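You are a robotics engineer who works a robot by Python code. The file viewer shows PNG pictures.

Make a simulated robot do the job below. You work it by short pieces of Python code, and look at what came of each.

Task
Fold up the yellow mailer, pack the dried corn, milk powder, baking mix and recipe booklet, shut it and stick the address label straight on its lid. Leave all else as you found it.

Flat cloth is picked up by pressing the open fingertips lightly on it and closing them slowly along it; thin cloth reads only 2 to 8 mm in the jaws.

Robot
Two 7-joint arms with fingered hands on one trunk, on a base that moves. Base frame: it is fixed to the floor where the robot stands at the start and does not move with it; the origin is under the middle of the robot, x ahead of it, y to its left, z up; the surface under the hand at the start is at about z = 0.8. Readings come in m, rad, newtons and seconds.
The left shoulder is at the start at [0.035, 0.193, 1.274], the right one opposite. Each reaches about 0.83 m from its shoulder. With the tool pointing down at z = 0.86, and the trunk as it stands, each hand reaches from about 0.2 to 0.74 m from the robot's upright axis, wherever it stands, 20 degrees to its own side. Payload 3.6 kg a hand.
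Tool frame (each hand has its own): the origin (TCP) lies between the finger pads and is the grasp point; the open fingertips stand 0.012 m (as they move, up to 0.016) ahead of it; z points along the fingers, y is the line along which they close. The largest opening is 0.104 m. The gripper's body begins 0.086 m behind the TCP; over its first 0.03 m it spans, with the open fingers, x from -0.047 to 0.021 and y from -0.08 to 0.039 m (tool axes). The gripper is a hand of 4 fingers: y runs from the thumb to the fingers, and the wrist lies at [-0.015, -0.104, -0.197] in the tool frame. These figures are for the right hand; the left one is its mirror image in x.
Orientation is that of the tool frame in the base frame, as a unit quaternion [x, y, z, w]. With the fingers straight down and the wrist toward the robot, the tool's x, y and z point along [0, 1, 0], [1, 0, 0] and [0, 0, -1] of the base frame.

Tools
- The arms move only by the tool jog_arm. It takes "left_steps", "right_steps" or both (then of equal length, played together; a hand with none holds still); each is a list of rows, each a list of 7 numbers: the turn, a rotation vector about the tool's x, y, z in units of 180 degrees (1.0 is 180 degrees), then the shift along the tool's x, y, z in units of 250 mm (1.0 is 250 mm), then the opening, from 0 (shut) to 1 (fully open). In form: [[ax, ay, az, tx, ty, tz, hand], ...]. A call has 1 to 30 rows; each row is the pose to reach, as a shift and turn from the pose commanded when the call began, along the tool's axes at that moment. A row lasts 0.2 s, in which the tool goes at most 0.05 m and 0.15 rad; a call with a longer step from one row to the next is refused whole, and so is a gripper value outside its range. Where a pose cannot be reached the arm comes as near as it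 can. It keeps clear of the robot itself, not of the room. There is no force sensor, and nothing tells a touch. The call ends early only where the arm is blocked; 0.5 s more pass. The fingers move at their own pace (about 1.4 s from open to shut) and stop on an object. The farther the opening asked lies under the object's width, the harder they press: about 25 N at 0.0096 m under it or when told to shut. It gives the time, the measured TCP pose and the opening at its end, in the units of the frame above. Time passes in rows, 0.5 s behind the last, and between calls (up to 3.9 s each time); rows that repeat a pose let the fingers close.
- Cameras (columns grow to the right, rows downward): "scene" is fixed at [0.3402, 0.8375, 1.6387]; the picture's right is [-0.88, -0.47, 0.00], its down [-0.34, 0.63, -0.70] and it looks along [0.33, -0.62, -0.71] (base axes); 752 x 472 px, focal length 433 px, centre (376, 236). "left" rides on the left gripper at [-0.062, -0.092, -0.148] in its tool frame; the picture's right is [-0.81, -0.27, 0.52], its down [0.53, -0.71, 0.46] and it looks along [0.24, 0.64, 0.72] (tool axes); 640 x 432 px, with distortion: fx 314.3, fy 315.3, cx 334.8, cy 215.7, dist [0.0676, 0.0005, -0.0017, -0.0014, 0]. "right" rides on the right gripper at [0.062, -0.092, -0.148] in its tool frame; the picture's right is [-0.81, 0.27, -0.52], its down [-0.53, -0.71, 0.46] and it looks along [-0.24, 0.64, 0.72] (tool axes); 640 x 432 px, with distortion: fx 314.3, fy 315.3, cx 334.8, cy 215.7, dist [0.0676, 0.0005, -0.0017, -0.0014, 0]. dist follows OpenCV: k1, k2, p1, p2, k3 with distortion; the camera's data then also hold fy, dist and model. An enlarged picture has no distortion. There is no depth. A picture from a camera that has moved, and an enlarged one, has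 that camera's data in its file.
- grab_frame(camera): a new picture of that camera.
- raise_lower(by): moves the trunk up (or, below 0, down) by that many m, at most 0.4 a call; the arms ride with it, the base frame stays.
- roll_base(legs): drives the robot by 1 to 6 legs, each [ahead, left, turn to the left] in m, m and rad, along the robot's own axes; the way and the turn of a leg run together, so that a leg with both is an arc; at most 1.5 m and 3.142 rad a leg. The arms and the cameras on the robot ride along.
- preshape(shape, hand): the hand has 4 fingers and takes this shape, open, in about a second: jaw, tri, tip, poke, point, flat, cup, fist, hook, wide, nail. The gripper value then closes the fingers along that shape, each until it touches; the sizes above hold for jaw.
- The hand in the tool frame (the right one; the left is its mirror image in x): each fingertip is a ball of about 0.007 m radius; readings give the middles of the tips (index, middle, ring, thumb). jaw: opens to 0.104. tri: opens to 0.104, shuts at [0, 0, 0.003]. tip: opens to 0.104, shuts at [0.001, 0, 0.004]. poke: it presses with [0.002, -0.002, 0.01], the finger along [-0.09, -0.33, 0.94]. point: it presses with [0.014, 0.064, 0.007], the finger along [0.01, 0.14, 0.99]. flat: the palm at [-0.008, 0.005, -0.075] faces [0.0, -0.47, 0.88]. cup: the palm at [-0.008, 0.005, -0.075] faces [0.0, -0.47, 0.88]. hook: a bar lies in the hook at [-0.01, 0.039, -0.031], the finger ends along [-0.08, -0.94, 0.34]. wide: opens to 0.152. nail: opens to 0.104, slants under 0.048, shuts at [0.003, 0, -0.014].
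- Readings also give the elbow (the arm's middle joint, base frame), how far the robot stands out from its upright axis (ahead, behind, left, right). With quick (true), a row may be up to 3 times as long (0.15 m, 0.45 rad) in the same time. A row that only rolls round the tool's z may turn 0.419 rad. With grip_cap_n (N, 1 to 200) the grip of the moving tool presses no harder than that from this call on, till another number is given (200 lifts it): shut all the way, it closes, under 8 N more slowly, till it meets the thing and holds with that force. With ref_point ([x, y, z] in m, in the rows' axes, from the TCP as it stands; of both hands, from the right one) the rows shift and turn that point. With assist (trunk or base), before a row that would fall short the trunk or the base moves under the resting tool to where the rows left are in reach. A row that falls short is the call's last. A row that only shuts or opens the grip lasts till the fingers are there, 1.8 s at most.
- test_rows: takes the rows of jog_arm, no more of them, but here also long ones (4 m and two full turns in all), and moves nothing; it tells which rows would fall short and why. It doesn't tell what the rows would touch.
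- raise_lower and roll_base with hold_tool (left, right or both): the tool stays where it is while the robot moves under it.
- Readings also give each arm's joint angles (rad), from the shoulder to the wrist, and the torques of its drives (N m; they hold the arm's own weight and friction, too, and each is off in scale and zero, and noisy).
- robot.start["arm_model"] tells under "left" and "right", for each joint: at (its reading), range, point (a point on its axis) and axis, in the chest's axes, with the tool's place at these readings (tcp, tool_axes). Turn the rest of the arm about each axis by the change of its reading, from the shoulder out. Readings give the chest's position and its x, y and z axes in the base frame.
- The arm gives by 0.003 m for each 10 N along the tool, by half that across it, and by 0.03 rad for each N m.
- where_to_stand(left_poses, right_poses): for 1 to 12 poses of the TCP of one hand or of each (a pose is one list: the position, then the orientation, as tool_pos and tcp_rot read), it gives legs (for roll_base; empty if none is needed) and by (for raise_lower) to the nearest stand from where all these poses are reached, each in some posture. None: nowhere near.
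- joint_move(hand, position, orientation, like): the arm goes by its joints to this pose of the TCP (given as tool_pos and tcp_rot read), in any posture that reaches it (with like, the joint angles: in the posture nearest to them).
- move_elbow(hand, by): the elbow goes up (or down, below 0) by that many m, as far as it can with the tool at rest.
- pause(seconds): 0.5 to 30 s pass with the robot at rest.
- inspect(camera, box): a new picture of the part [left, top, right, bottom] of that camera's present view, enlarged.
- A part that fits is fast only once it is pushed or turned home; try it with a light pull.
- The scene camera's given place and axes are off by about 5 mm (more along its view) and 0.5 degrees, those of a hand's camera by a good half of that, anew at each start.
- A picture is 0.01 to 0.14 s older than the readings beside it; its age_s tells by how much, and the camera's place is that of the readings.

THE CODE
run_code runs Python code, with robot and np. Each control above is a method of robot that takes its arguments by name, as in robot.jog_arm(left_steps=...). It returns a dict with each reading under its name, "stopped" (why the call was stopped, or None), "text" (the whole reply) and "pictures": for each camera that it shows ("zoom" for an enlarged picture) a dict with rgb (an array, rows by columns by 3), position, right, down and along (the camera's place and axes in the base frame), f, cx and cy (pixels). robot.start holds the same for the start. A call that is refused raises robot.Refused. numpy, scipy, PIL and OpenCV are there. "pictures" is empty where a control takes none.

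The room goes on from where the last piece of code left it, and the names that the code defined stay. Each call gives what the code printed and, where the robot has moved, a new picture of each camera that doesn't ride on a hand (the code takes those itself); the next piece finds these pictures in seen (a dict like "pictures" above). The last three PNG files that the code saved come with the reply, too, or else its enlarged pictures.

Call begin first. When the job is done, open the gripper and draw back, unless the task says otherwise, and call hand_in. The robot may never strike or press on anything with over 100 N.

Request:
begin()

```text
The code runs in /workdir/runs/start0.
clock: 0.0
left_tool_pos: [0.581, 0.0307, 1.0758]
left_tcp_rot: [0.707, 0.707, 0.0, 0.0]
left_width: 0.1036
left_shape: jaw
left_fingertips: [[-0.0058, 0.0579, 0.0031], [0.0106, 0.0589, 0.0037], [0.028, 0.0594, 0.0002], [-0.0001, -0.0586, 0.0021]]
left_joint angles: [1.367, 0.26, -0.873, 1.571, 0.499, -1.67, 0.84]
left_joint torques: [14.72, -0.87, 7.28, 2.99, -0.2, 0.38, 0.0]
left_elbow: [0.3159, 0.2534, 1.1485]
right_tool_pos: [0.4343, -0.3788, 1.0569]
right_tcp_rot: [0.707, 0.707, 0.0, 0.0]
right_width: 0.1036
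right_shape: jaw
right_fingertips: [[0.005, 0.0581, 0.0027], [-0.0107, 0.0592, 0.005], [-0.0278, 0.0588, 0.0002], [-0.0004, -0.0584, 0.0027]]
right_joint angles: [0.244, 1.489, 0.024, 2.063, 1.161, -1.04, 0.576]
right_joint torques: [7.24, 13.84, 7.36, 0.15, -0.21, 0.63, 0.04]
right_elbow: [0.0636, -0.5038, 1.246]
trunk travel left (down, up): [-0.497, 0.039]
robot x, y, heading: [0.001, -0.0026, -0.0]
stands out: [0.657, 0.26, 0.325, 0.57]
chest position: [0.0156, -0.0, 1.2793]
chest axes: [[0.9618, 0.0, -0.2738], [0.0, 1.0, 0.0], [0.2738, 0.0, 0.9618]]
at 0 s; pictures: scene
```

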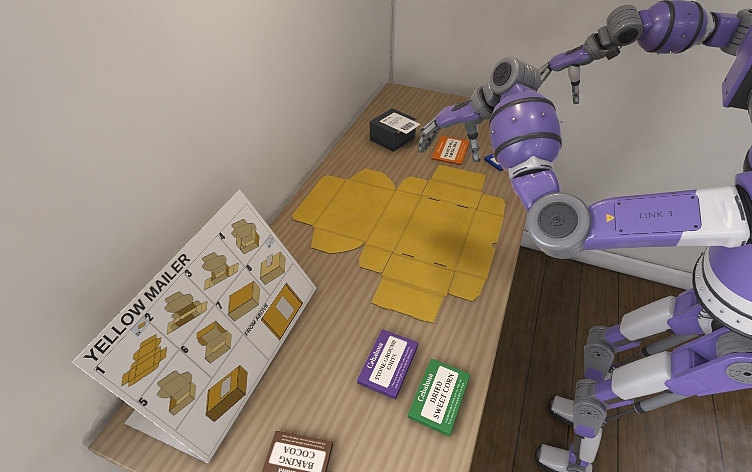

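```python
from PIL import Image
import cv2, json
print(robot.start.keys())
print(robot.start['arm_model'])
def sv(p,name):
    Image.fromarray(p['rgb']).save(name)
r=robot.inspect(camera='scene',box=[60,180,330,470]); sv(r['pictures']['zoom'],'a.png')
print(r['text'])
r=robot.grab_frame(camera='left'); sv(r['pictures']['left'],'b.png')
r=robot.grab_frame(camera='right'); sv(r['pictures']['right'],'c.png')
print({k:v for k,v in r['pictures']['right'].items() if k!='rgb'})
print(r.keys())
```

```text
dict_keys(['stopped', 'text', 'clock', 'left_tool_pos', 'left_tcp_rot', 'left_width', 'left_shape', 'left_fingertips', 'left_joint angles', 'left_joint torques', 'left_elbow', 'right_tool_pos', 'right_tcp_rot', 'right_width', 'right_shape', 'right_fingertips', 'right_joint angles', 'right_joint torques', 'right_elbow', 'trunk travel left (down, up)', 'robot x, y, heading', 'stands out', 'chest position', 'chest axes', 'pictures', 'arm_model'])
{'left': {'at': [1.36589, 0.25953, -0.87197, 1.57115, 0.50004, -1.66976, 0.83881], 'range': [[-1.15192, 2.96706], [-0.40143, 2.56563], [-2.56563, 2.56563], [0.03491, 2.51327], [-2.86234, 2.86234], [-2.00713, 2.00713], [-3.00197, 3.00197]], 'point': [[0.02, 0.1246, 0.0], [0.02, 0.1926, 0.0], [0.1086, 0.2166, -0.0184], [0.3247, 0.2511, -0.0442], [0.382, 0.1903, 0.0045], [0.4453, 0.0454, 0.12], [0.4891, 0.0454, 0.0868]], 'axis': [[0.0, -1.0, 0.0], [0.2035, 0.0, 0.9791], [-0.9463, -0.2566, 0.1967], [0.0058, -0.6218, -0.7831], [-0.3229, 0.74, -0.59], [-0.4486, -0.6686, -0.5931], [-0.7974, -0.0003, 0.6035]], 'slides': [False, False, False, False, False, False, False], 'tcp': [0.5997, 0.0305, -0.0411], 'tool_axes': [[-0.0004, 1.0, 0.0], [0.9618, 0.0004, 0.2736], [0.2736, 0.0001, -0.9618]]}, 'right': {'at': [0.244, 1.48877, 0.02409, 2.0628, 1.15995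, -1.03934, 0.57596], 'range': [[-1.15192, 2.96706], [-0.40143, 2.56563], [-2.56563, 2.56563], [0.03491, 2.51327], [-2.86234, 2.86234], [-2.00713, 2.00713], [-3.00197, 3.00197]], 'point': [[0.02, -0.1246, 0.0], [0.02, -0.1926, 0.0], [0.0218, -0.2859, -0.0074], [0.0543, -0.5036, -0.0171], [0.1455, -0.486, 0.0095], [0.3102, -0.3942, 0.0625], [0.354, -0.3942, 0.0294]], 'axis': [[0.0, -1.0, 0.0], [-0.9704, 0.0, -0.2415], [0.0198, -0.9966, -0.0795], [-0.264, -0.0819, 0.961], [0.8405, 0.4691, 0.2709], [0.3282, -0.8388, 0.4343], [0.7975, -0.0003, -0.6033]], 'slides': [False, False, False, False, False, False, False], 'tcp': [0.4646, -0.3792, -0.0986], 'tool_axes': [[0.0004, 1.0, 0.0], [0.9618, -0.0004, 0.2738], [0.2738, -0.0001, -0.9618]]}}
1.63 times; it has an f, cx and cy of its own
{'position': array([ 0.3417, -0.3179,  1.2055]), 'right': array([ 0.2743, -0.8111,  0.5165]), 'down': array([-0.7143, -0.5314, -0.4553]), 'along': array([ 0.6439, -0.244 , -0.7252]), 'f': 314.3, 'cx': 334.8, 'cy': 215.7, 'fy': 315.3, 'dist': array([ 0.0676,  0.0005, -0.0017, -0.0014,  0.    ]), 'model': 'radial', 'age_s': 0.03}
dict_keys(['stopped', 'text', 'taken', 'pictures'])
at 0 s; pictures: a.png, b.png, c.png
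```

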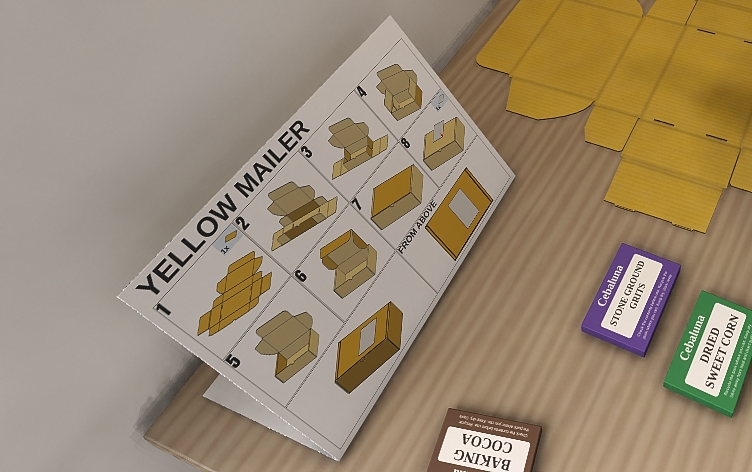

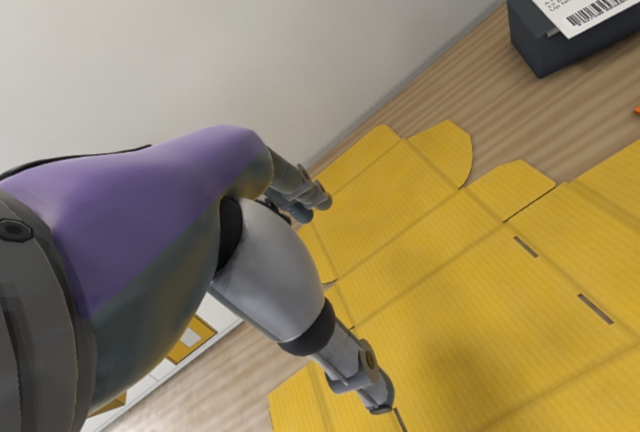

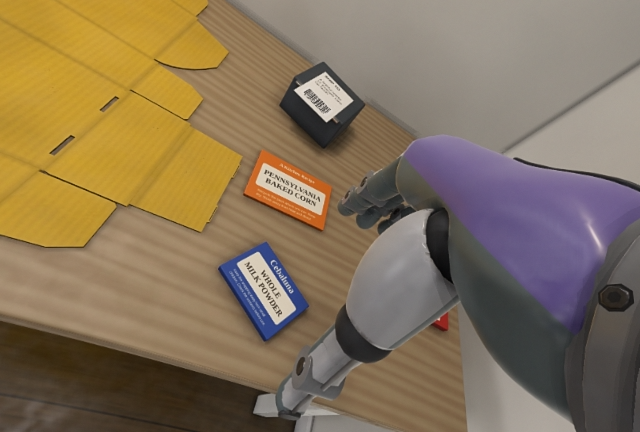

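```python
for i,b in enumerate([[95,290,215,420],[150,210,280,340],[195,230,325,430]]):
    r=robot.inspect(camera='scene',box=b); sv(r['pictures']['zoom'],f'z{i}.png')
    print(r['text'], r['pictures']['zoom']['rgb'].shape)
```

```text
3.63 times; it has an f, cx and cy of its own (472, 752, 3)
3.63 times; it has an f, cx and cy of its own (472, 752, 3)
2.36 times; it has an f, cx and cy of its own (472, 752, 3)
at 0 s; pictures: z0.png, z1.png, z2.png
```

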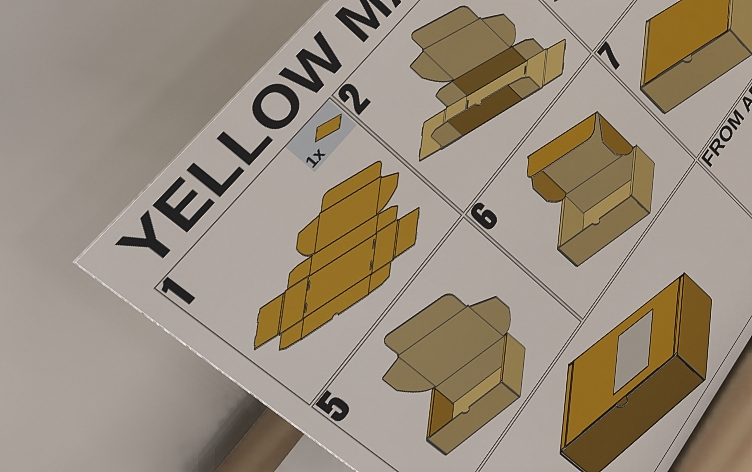

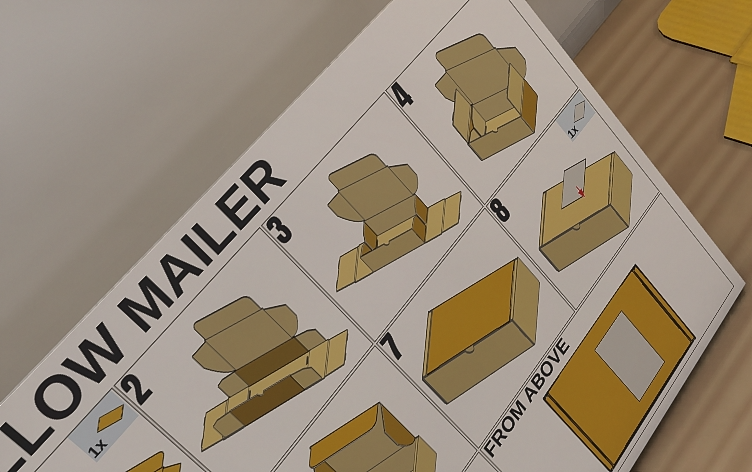

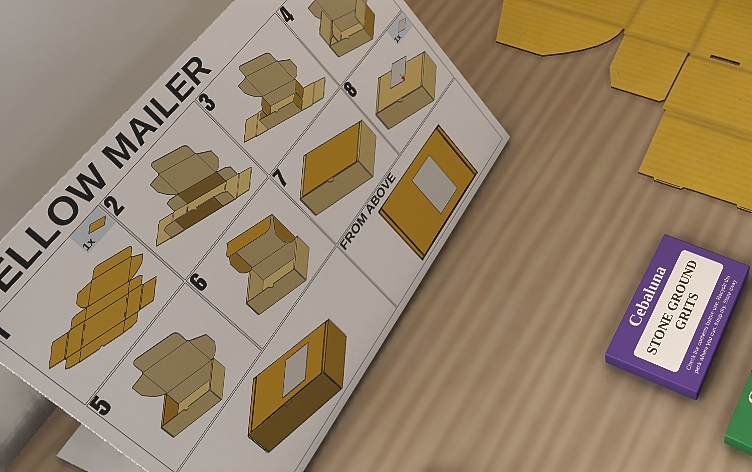

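```python
def mosaic(cam,H,size,boxes):
    # H: output px -> camera px (3x3)
    W,Hh=size
    out=np.zeros((Hh,W,3),np.uint8)
    for b in boxes:
        z=robot.inspect(camera=cam,box=b)['pictures']['zoom']
        s=z['f']/433.0
        # homography from the scene picture to the zoom picture
        p=robot.start['pictures']['scene']
        K0=np.array([[p['f'],0,p['cx']],[0,p['f'],p['cy']],[0,0,1]])
        K1=np.array([[z['f'],0,z['cx']],[0,z['f'],z['cy']],[0,0,1]])
        R0=np.array([p['right'],p['down'],p['along']]);R1=np.array([z['right'],z['down'],z['along']])
        M=K1@R1@R0.T@np.linalg.inv(K0)@H
        w=cv2.warpPerspective(z['rgb'],M,(W,Hh),flags=cv2.WARP_INVERSE_MAP|cv2.INTER_LINEAR)
        m=cv2.warpPerspective(np.ones(z['rgb'].shape[:2],np.uint8),M,(W,Hh),flags=cv2.WARP_INVERSE_MAP|cv2.INTER_NEAREST)
        m=cv2.erode(m,np.ones((5,5),np.uint8))
        out[m>0]=w[m>0]
    return out
print({k:v for k,v in robot.start['pictures']['scene'].items() if k!='rgb'})
H=cv2.getPerspectiveTransform(np.float32([[0,0],[1800,0],[1800,1300],[0,1300]]),np.float32([[72,362],[240,190],[316,289],[210,463]]))
boxes=[[x,y,x+125,y+78] for x in (70,190) for y in (185,255,325,394)]
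boxes=[[x,y,x+125,y+78] for x in (90,200) for y in (195,260,325,390)]
m=mosaic('scene',H,(1800,1300),boxes)
Image.fromarray(m[100:750,:1000]).save('a.png');Image.fromarray(m[100:750,850:]).save('b.png');Image.fromarray(m[500:]).save('c.png')
```

```text
{'position': array([0.3402, 0.8375, 1.6387]), 'right': array([-0.8805, -0.4741,  0.    ]), 'down': array([-0.3379,  0.6276, -0.7013]), 'along': array([ 0.3325, -0.6175, -0.7128]), 'f': 432.8, 'cx': 376.0, 'cy': 236.0, 'age_s': 0.053}
at 0 s; pictures: a.png, b.png, c.png
```

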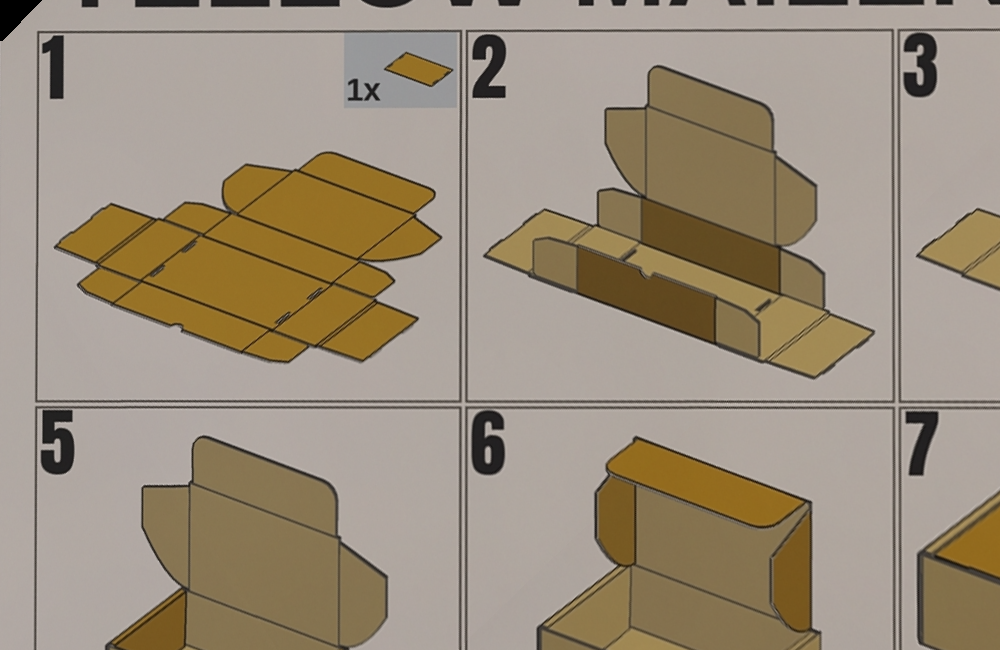

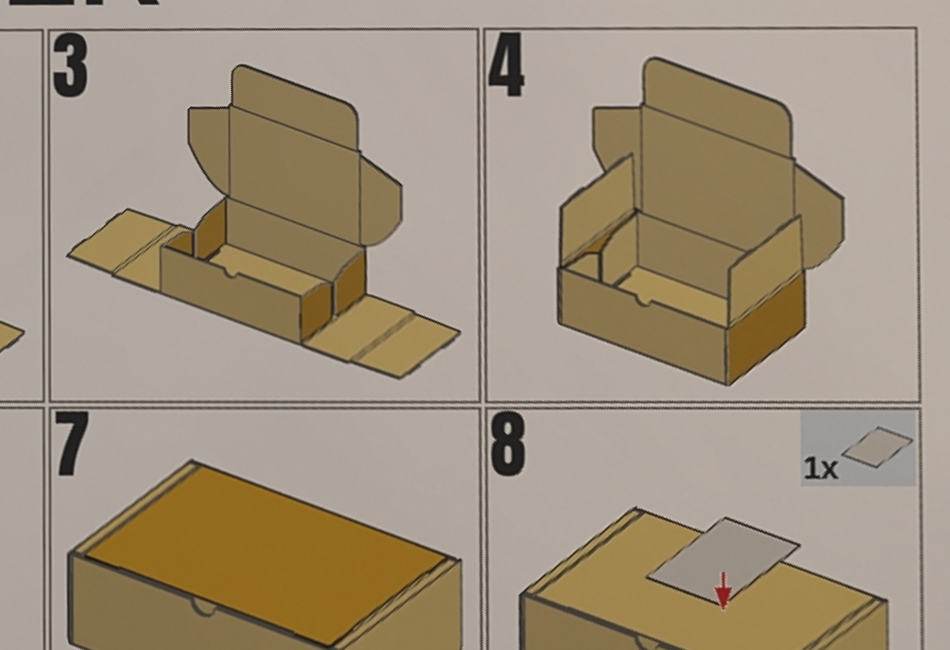

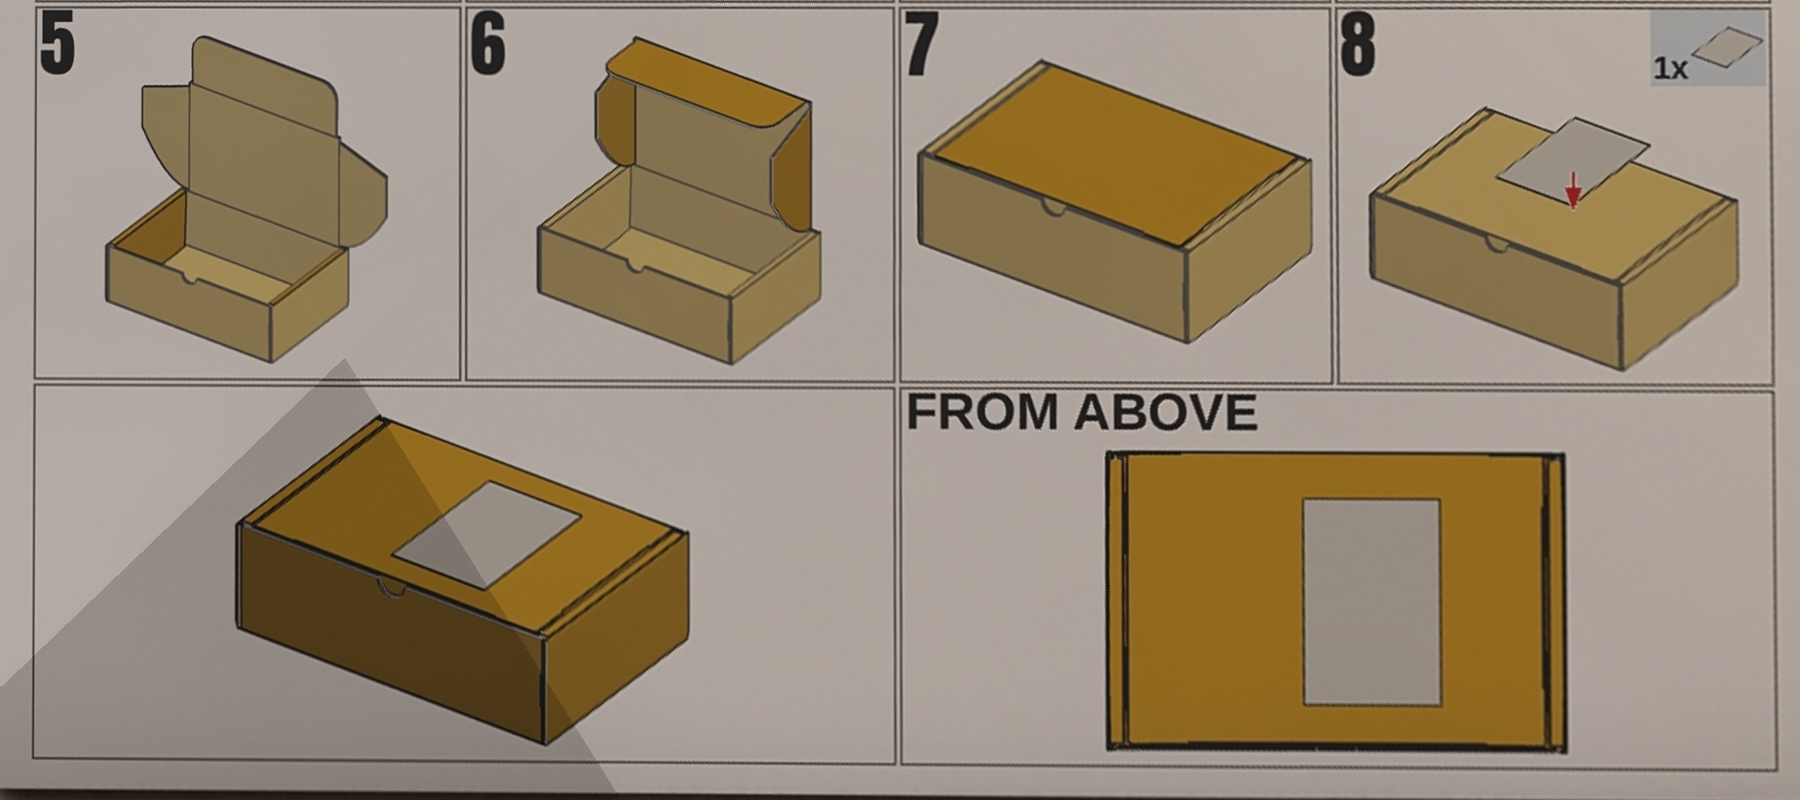

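```python
lib = r'''
import numpy as np, cv2
from PIL import Image, ImageDraw
from scipy.spatial.transform import Rotation as Rot, Slerp
def sv(p,name):
    Image.fromarray(p['rgb'] if isinstance(p,dict) else p).save(name)
def camK(p): return np.array([[p['f'],0,p['cx']],[0,p.get('fy',p['f']),p['cy']],[0,0,1.]])
def camR(p):
    R=np.array([p['right'],p['down'],p['along']],float)
    u,s,vt=np.linalg.svd(R); return u@vt
def proj(p,X):
    X=np.asarray(X,float); sh=X.shape; X=X.reshape(-1,3)
    c=(X-np.array(p['position']))@camR(p).T
    zc=np.where(c[:,2]>1e-4,c[:,2],np.nan)
    x=c[:,0]/zc;y=c[:,1]/zc
    if p.get('dist') is not None:
        k1,k2,p1,p2,k3=p['dist']; r2=x*x+y*y; d=1+k1*r2+k2*r2**2+k3*r2**3
        x,y=x*d+2*p1*x*y+p2*(r2+2*x*x),y*d+p1*(r2+2*y*y)+2*p2*x*y
    uv=np.stack([p['f']*x+p['cx'],p.get('fy',p['f'])*y+p['cy']],1)
    return uv.reshape(sh[:-1]+(2,))
def ray(p,uv):
    d=p.get('dist'); d=np.zeros(5) if d is None else np.array(d,float)
    n=cv2.undistortPoints(np.array(uv,float).reshape(1,1,2),camK(p),d).ravel()
    v=camR(p).T@np.array([n[0],n[1],1]); return np.array(p['position'],float),v/np.linalg.norm(v)
def hit(p,uv,val,ax=2):
    o,v=ray(p,uv); return o+v*(val-o[ax])/v[ax]
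def tri(*obs):
    A=np.zeros((3,3));b=np.zeros(3);rs=[]
    for p,uv in obs:
        o,v=ray(p,uv);M=np.eye(3)-np.outer(v,v);A+=M;b+=M@o;rs.append((o,M))
    X=np.linalg.solve(A,b); return X,[round(float(np.linalg.norm(M@(X-o))),4) for o,M in rs]
def ortho(ps,z,x0,x1,y0,y1,res=0.001,grid=0.05):
    # picture: up = +x, left = +y
    if isinstance(ps,dict): ps=[ps]
    xs=np.arange(x1,x0,-res);ys=np.arange(y1,y0,-res)
    Y,X=np.meshgrid(ys,xs);P=np.stack([X,Y,np.full_like(X,z)],-1)
    out=np.zeros(X.shape+(3,),np.uint8)
    for p in ps:
        uv=np.nan_to_num(proj(p,P),nan=-1e4).astype(np.float32)
        h,w=p['rgb'].shape[:2]
        m=(uv[...,0]>1)&(uv[...,0]<w-2)&(uv[...,1]>1)&(uv[...,1]<h-2)
        im=cv2.remap(p['rgb'],uv[...,0],uv[...,1],cv2.INTER_CUBIC)
        out[m]=im[m]
    if grid:
        for x in np.arange(np.ceil(x0/grid)*grid,x1,grid):
            r=int(round((x1-x)/res));cv2.line(out,(0,r),(8,r),(255,0,0),1);cv2.putText(out,'%.2f'%x,(10,r+4),0,0.4,(255,0,0),1)
            for y in np.arange(np.ceil(y0/grid)*grid,y1,grid):
                c=int(round((y1-y)/res));cv2.drawMarker(out,(c,r),(0,0,255),cv2.MARKER_CROSS,5,1)
        for y in np.arange(np.ceil(y0/grid)*grid,y1,grid):
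            c=int(round((y1-y)/res));cv2.putText(out,'%.2f'%y,(c-16,12),0,0.4,(255,0,0),1)
    return out
'''
open('lib1.py','w').write(lib); exec(lib)
def grab(c): return robot.grab_frame(camera=c)['pictures'][c]
def zoom(c,b): return robot.inspect(camera=c,box=[int(v) for v in b])['pictures']['zoom']
S0=grab('scene');L0=grab('left');R0=grab('right')
zs=[S0]+[zoom('scene',[x,y,x+160,y+100]) for x in (270,380) for y in (90,165,240,320)]
o=ortho(zs,0.8,0.25,0.95,-0.7,0.8,0.001); sv(o,'a.png')
sv(ortho(R0,0.8,0.25,0.95,-0.7,0.3,0.001),'b.png')
sv(ortho(L0,0.8,0.25,0.95,-0.7,0.3,0.001),'c.png')
```

```text
at 0 s; pictures: a.png, b.png, c.png
```

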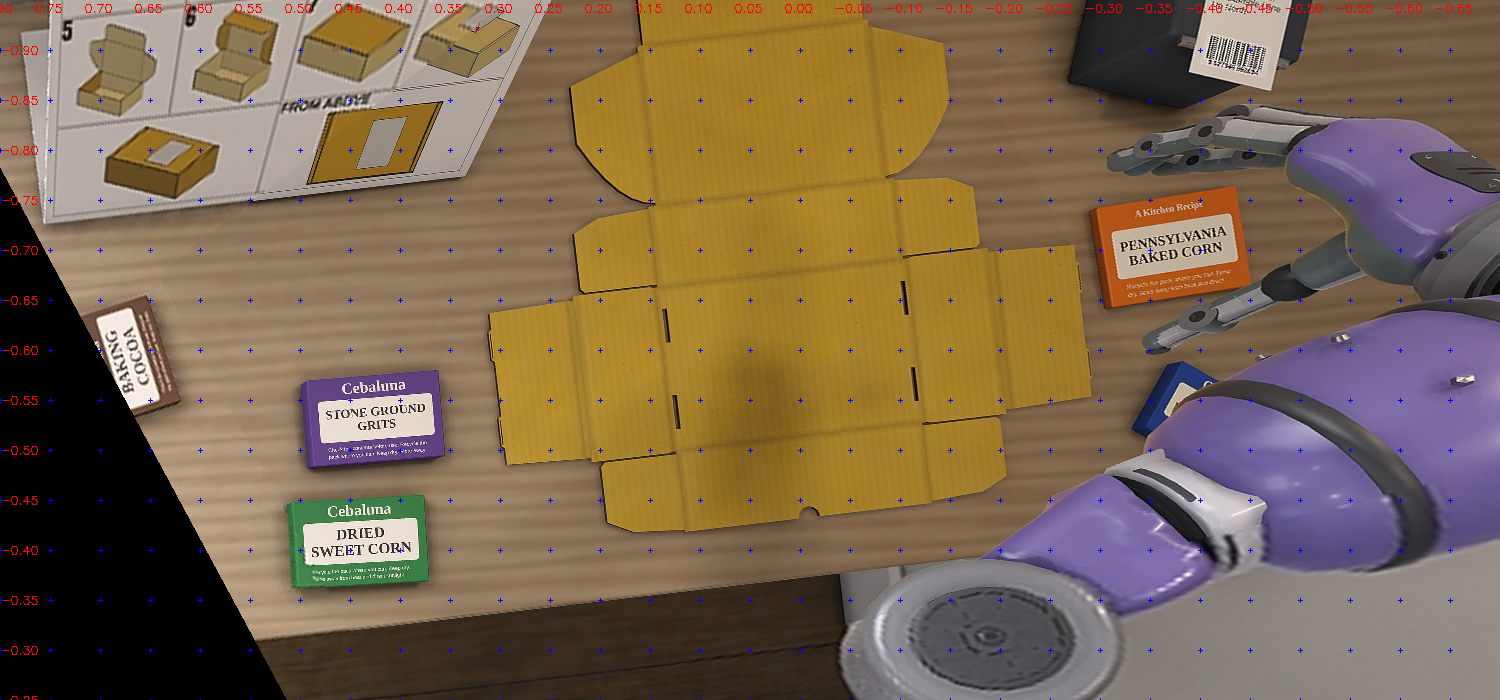

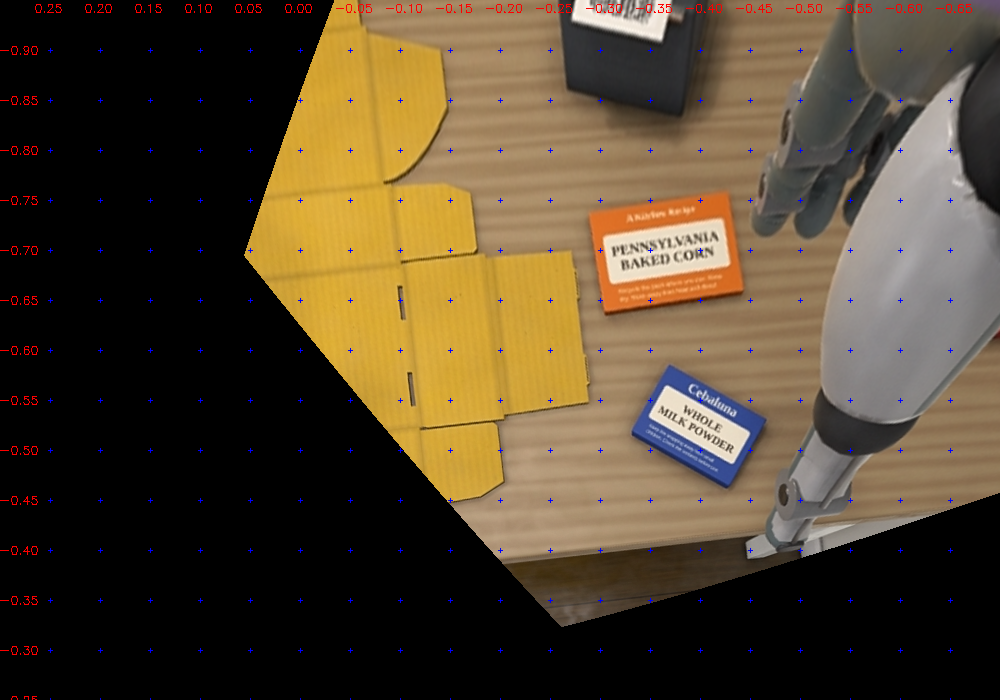

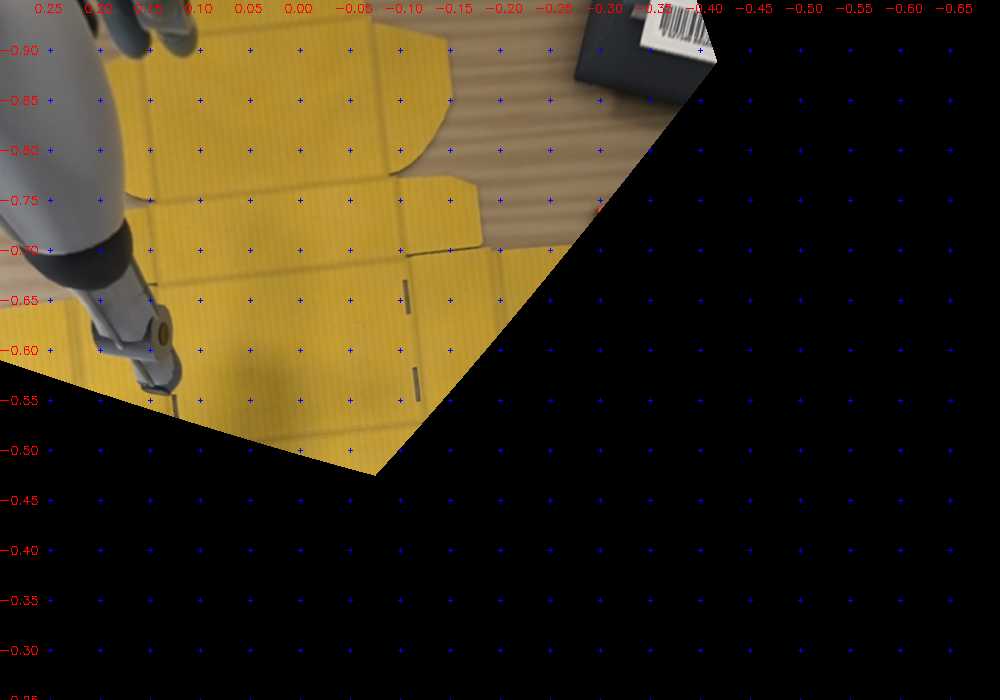

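```python
sv(zoom('scene',[350,230,510,330]),'a.png')
sv(zoom('scene',[280,160,440,260]),'b.png')
sv(zoom('scene',[390,150,530,240]),'c.png')
```

```text
at 0 s; pictures: a.png, b.png, c.png
```

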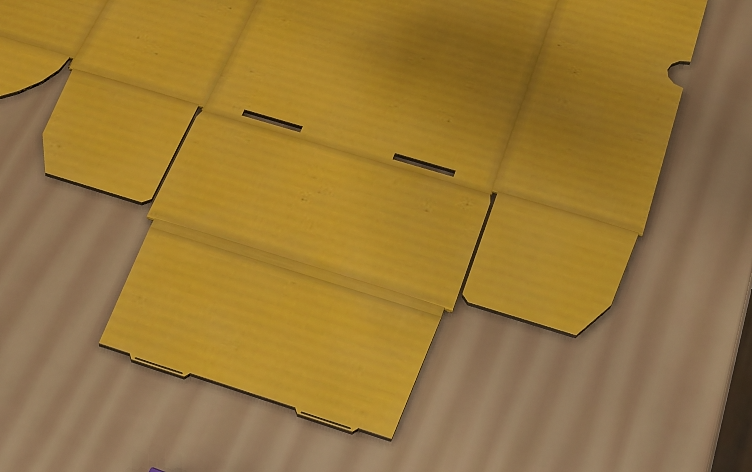

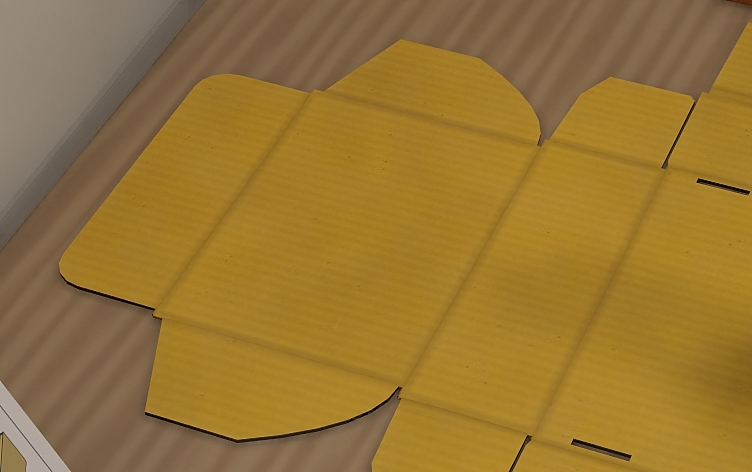

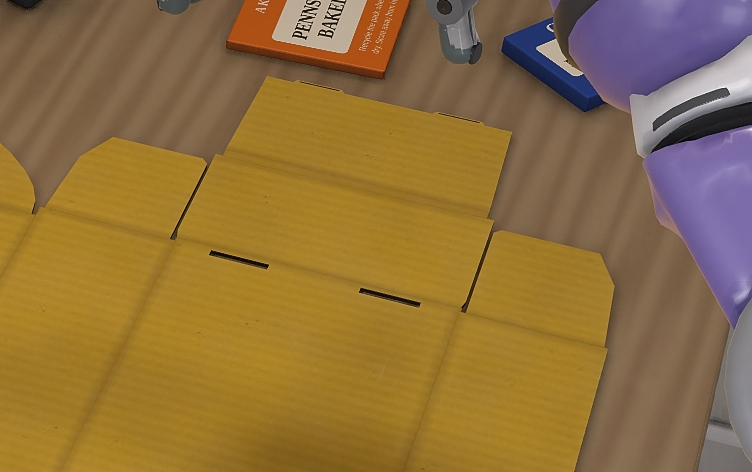

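```python
sv(zoom('right',[0,60,260,260]),'a.png')
sv(zoom('right',[260,50,390,150]),'b.png')
sv(zoom('scene',[355,95,445,160]),'c.png')
```

```text
at 0 s; pictures: a.png, b.png, c.png
```

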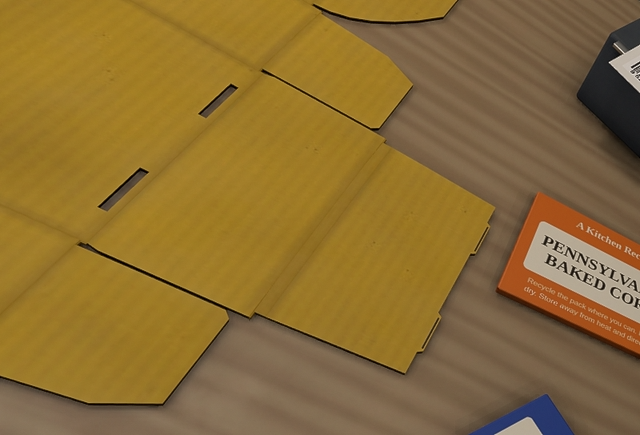

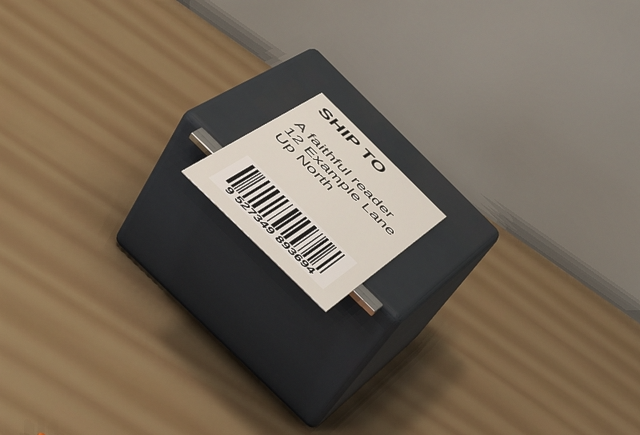

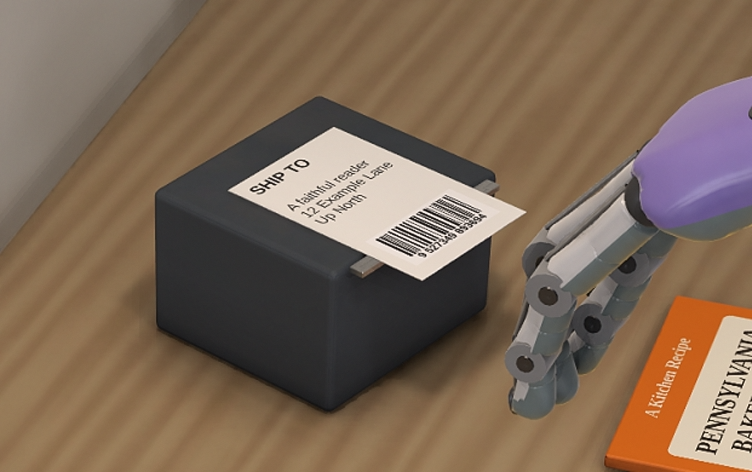

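```python
lib2=r'''
ST={}; CMD={}; GR={'left':1.0,'right':1.0}
def upd(r,sync=()):
    for k,v in r.items():
        if k not in('pictures','text'): ST[k]=v
    for h in sync: CMD[h]=meas(h)
    return r
def meas(h): return np.array(ST[h+'_tool_pos'],float),Rot.from_quat(ST[h+'_tcp_rot']).as_matrix()
def sync(*hs):
    for h in hs or ('left','right'): CMD[h]=meas(h)
def Rz(a): return Rot.from_euler('z',a,degrees=True).as_matrix()
def Rax(ax,a):
    ax=np.array(ax,float); return Rot.from_rotvec(ax/np.linalg.norm(ax)*np.radians(a)).as_matrix()
def unit(v): v=np.array(v,float); return v/np.linalg.norm(v)
def frame(z,y):
    z=unit(z);y=np.array(y,float);y=unit(y-z*(y@z));return np.stack([np.cross(y,z),y,z],1)
DOWN=frame([0,0,-1],[1,0,0])
def quat(R): return Rot.from_matrix(R).as_quat().tolist()
def ang(Ra,Rb): return np.linalg.norm(Rot.from_matrix(Ra.T@Rb).as_rotvec())
def row(p0,R0,p,R,g):
    return (Rot.from_matrix(R0.T@R).as_rotvec()/np.pi).tolist()+(R0.T@(p-p0)/0.25).tolist()+[float(np.clip(g,0,1))]
def norm_wp(h,w,prev):
    w=list(w)+[None]*(3-len(w))
    return (prev[0] if w[0] is None else np.array(w[0],float),prev[1] if w[1] is None else w[1],prev[2] if w[2] is None else w[2])
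def dense(W,v,w):
    hs=list(W);n=len(W[hs[0]]);out={h:[] for h in hs};prev={h:(CMD[h][0],CMD[h][1],GR[h]) for h in hs}
    for i in range(n):
        cur={h:norm_wp(h,W[h][i],prev[h]) for h in hs}
        k=max(1,max(int(np.ceil(max(np.linalg.norm(cur[h][0]-prev[h][0])/v,ang(prev[h][1],cur[h][1])/w)-1e-6)) for h in hs))
        for h in hs:
            a,b=prev[h],cur[h];rv=Rot.from_matrix(a[1].T@b[1]).as_rotvec()
            for j in range(1,k+1):
                t=j/k;out[h].append((a[0]+(b[0]-a[0])*t,a[1]@Rot.from_rotvec(rv*t).as_matrix(),a[2]+(b[2]-a[2])*t))
        prev=cur
    return out
def rep(h):
    p,R=meas(h);pc,Rc=CMD[h]
    print(h,'p',p.round(4),'err mm',((p-pc)*1000).round(1),'deg %.1f'%np.degrees(ang(R,Rc)),'w',ST[h+'_width'],'q',np.round(ST[h+'_joint angles'],2),'tq',np.round(ST[h+'_joint torques'],1))
def go(left=None,right=None,v=0.04,w=0.13,free=False,quiet=False,**kw):
    W={h:x for h,x in(('left',left),('right',right)) if x is not None}
    D=dense(W,v,w);n=len(next(iter(D.values())));ok=True
    for s in range(0,n,30):
        a={h+'_steps':[row(*CMD[h],*q) for q in D[h][s:s+30]] for h in D}
        r=upd(robot.jog_arm(**a,**kw));ST['last']=r['text']
        for h in D:
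            q=D[h][min(s+30,n)-1];CMD[h]=(q[0],q[1]);GR[h]=q[2]
        if r['stopped']:
            print('STOPPED',r['stopped']);
            for h in D: rep(h)
            sync(*D);ok=False;break
    if ok and not quiet:
        for h in D: rep(h)
    if free: sync(*D)
    return ok
def test(left=None,right=None):
    a={}
    for h,x in(('left',left),('right',right)):
        if x is None: continue
        prev=(CMD[h][0],CMD[h][1],GR[h]);rows=[]
        for w in x:
            prev=norm_wp(h,w,prev);rows.append(row(*CMD[h],*prev))
        a[h+'_steps']=rows
    r=robot.test_rows(**a);print(r['text']);return r
def jm(h,p,R,like=None):
    kw={} if like is None else {'like':list(like)}
    r=upd(robot.joint_move(hand=h,position=list(map(float,p)),orientation=quat(R),**kw))
    if r['stopped']: print('STOPPED',r['stopped'])
    CMD[h]=(np.array(p,float),R);rep(h);sync(h);return not r['stopped']
def shape(h,s):
    r=upd(robot.preshape(shape=s,hand=h));GR[h]=1.0
    if r['stopped']: print('STOPPED',r['stopped'])
    print(h,s,ST[h+'_width'],ST[h+'_fingertips'])
def tips(h):
    p,R=meas(h);return p+np.array(ST[h+'_fingertips'])@R.T
def grab(c): return robot.grab_frame(camera=c)['pictures'][c]
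def zoom(c,b): return robot.inspect(camera=c,box=[int(v) for v in b])['pictures']['zoom']
def zoomat(c,X,half,base=None):
    p=base or (robot.start['pictures']['scene'] if c=='scene' else grab(c))
    u,v=proj(p,X);H,W=p['rgb'].shape[:2];hv=half*H/W
    u=np.clip(u,half,W-half);v=np.clip(v,hv,H-hv)
    return zoom(c,[u-half,v-hv,u+half,v+hv])
def tile(ps,name,cols=2):
    ims=[p['rgb'] if isinstance(p,dict) else p for p in ps];H=max(i.shape[0] for i in ims);W=max(i.shape[1] for i in ims)
    rows=(len(ims)+cols-1)//cols;o=np.zeros((rows*H,cols*W,3),np.uint8)
    for k,i in enumerate(ims): o[k//cols*H:k//cols*H+i.shape[0],k%cols*W:k%cols*W+i.shape[1]]=i
    sv(o,name)
'''
open('lib2.py','w').write(lib2); exec(lib2)
upd(robot.start,('left','right'))
np.set_printoptions(suppress=True,precision=4,linewidth=160)
Za=zoom('scene',[390,150,530,240]);Zb=zoom('right',[0,60,260,260])
for n,a,b in [('slot far a',(210,253),(235,86)),('slot near b',(420,303),(102,209)),('inner far',(267,76),(495,208)),('inner near',(512,131),(405,373)),('ear far',(113,137),(413,84)),('ear near',(614,286),(91,403)),('side near',(494,220),(251,316))]:
    print(n,*tri((Za,a),(Zb,b)))
```

```text
slot far a [ 0.6669 -0.1001  0.7998] [0.0021, 0.0021]
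slot near b [ 0.5465 -0.1141  0.8017] [0.0027, 0.0027]
inner far [ 0.7029 -0.2718  0.7988] [0.0027, 0.0027]
inner near [ 0.5513 -0.2891  0.8003] [0.0027, 0.0027]
ear far [ 0.7609 -0.1706  0.7996] [0.0022, 0.0022]
ear near [ 0.4567 -0.1811  0.8004] [0.0023, 0.0023]
side near [ 0.5346 -0.2046  0.8001] [0.002, 0.002]
at 0 s; pictures: 033_zoom.png, 034_zoom.png
```

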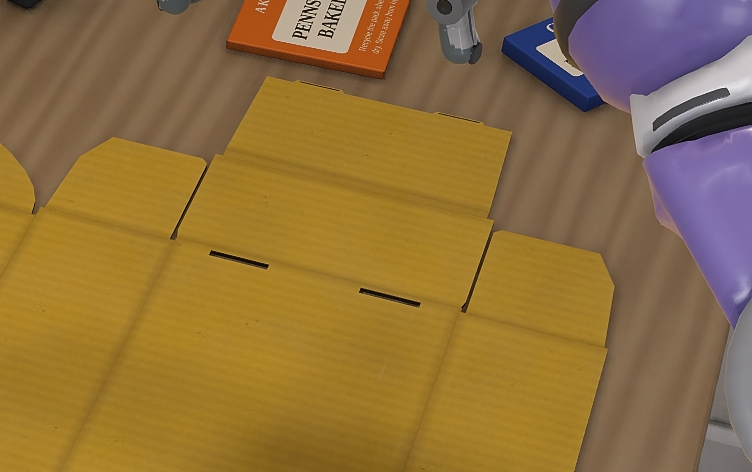

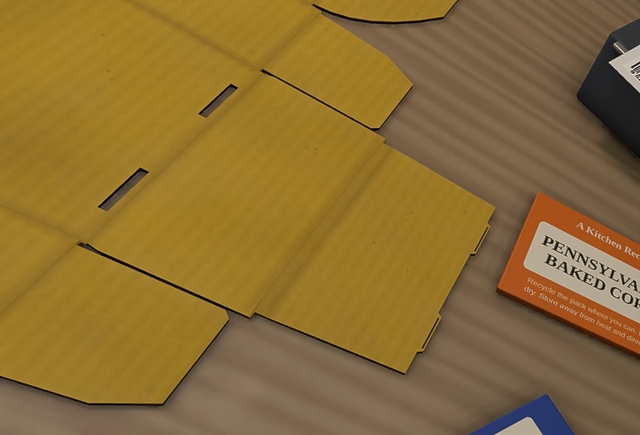

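```python
go(left=[([0.50,0.42,1.08],DOWN)],right=[([0.43,-0.52,1.06],Rz(-35)@DOWN)],free=True)
R1=grab('right');L1=grab('left');tile([L1,R1],'a.png')
ims=[]
for s in ['nail','poke','point','flat','hook','jaw']:
    shape('left',s)
    ims.append(zoomat('scene',meas('left')[0]+[0,0,0.05],130))
tile(ims,'b.png')
```

```text
left p [0.5001 0.42   1.0802] err mm [0.1 0.  0.2] deg 0.1 w 0.1035 q [ 0.86  1.21 -0.31  1.72  1.14 -1.28  0.26] tq [ 8.3 11.   9.5  2.3  0.   0.6  0.1]
right p [ 0.4314 -0.5202  1.0595] err mm [ 1.4 -0.2 -0.5] deg 0.4 w 0.1036 q [ 0.09  1.36  0.31  1.83  0.94 -1.28  0.83] tq [ 6.2 15.7  7.2  1.2 -0.5  0.5  0.1]
left nail 0.1033 [[-0.0006, 0.0573, 0.0033], [0.0093, -0.0033, -0.0421], [0.0246, -0.0079, -0.0511], [-0.0001, -0.0586, 0.0021]]
left poke 0.0001 [[-0.0002, 0.0122, 0.0065], [0.0078, -0.003, -0.0415], [0.0246, -0.0074, -0.0522], [-0.0355, 0.0387, -0.0295]]
left point 0.0001 [[-0.0145, 0.0624, 0.0021], [0.0105, -0.008, -0.0529], [0.0249, -0.01, -0.059], [-0.0188, 0.033, -0.028]]
left flat 0.0001 [[-0.0123, 0.093, -0.0201], [0.0112, 0.1033, -0.0147], [0.0323, 0.089, -0.0145], [-0.0397, 0.0574, -0.0471]]
left hook 0.0401 [[-0.008, 0.0337, -0.0161], [0.0097, 0.0395, -0.01], [0.0295, 0.035, -0.0127], [-0.0477, 0.0503, -0.0429]]
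left jaw 0.0986 [[-0.0058, 0.0575, 0.0029], [0.0104, 0.0596, 0.0043], [0.027, 0.0588, -0.0002], [-0.0061, -0.0533, 0.003]]
at 9 s; pictures: scene, a.png, b.png
```

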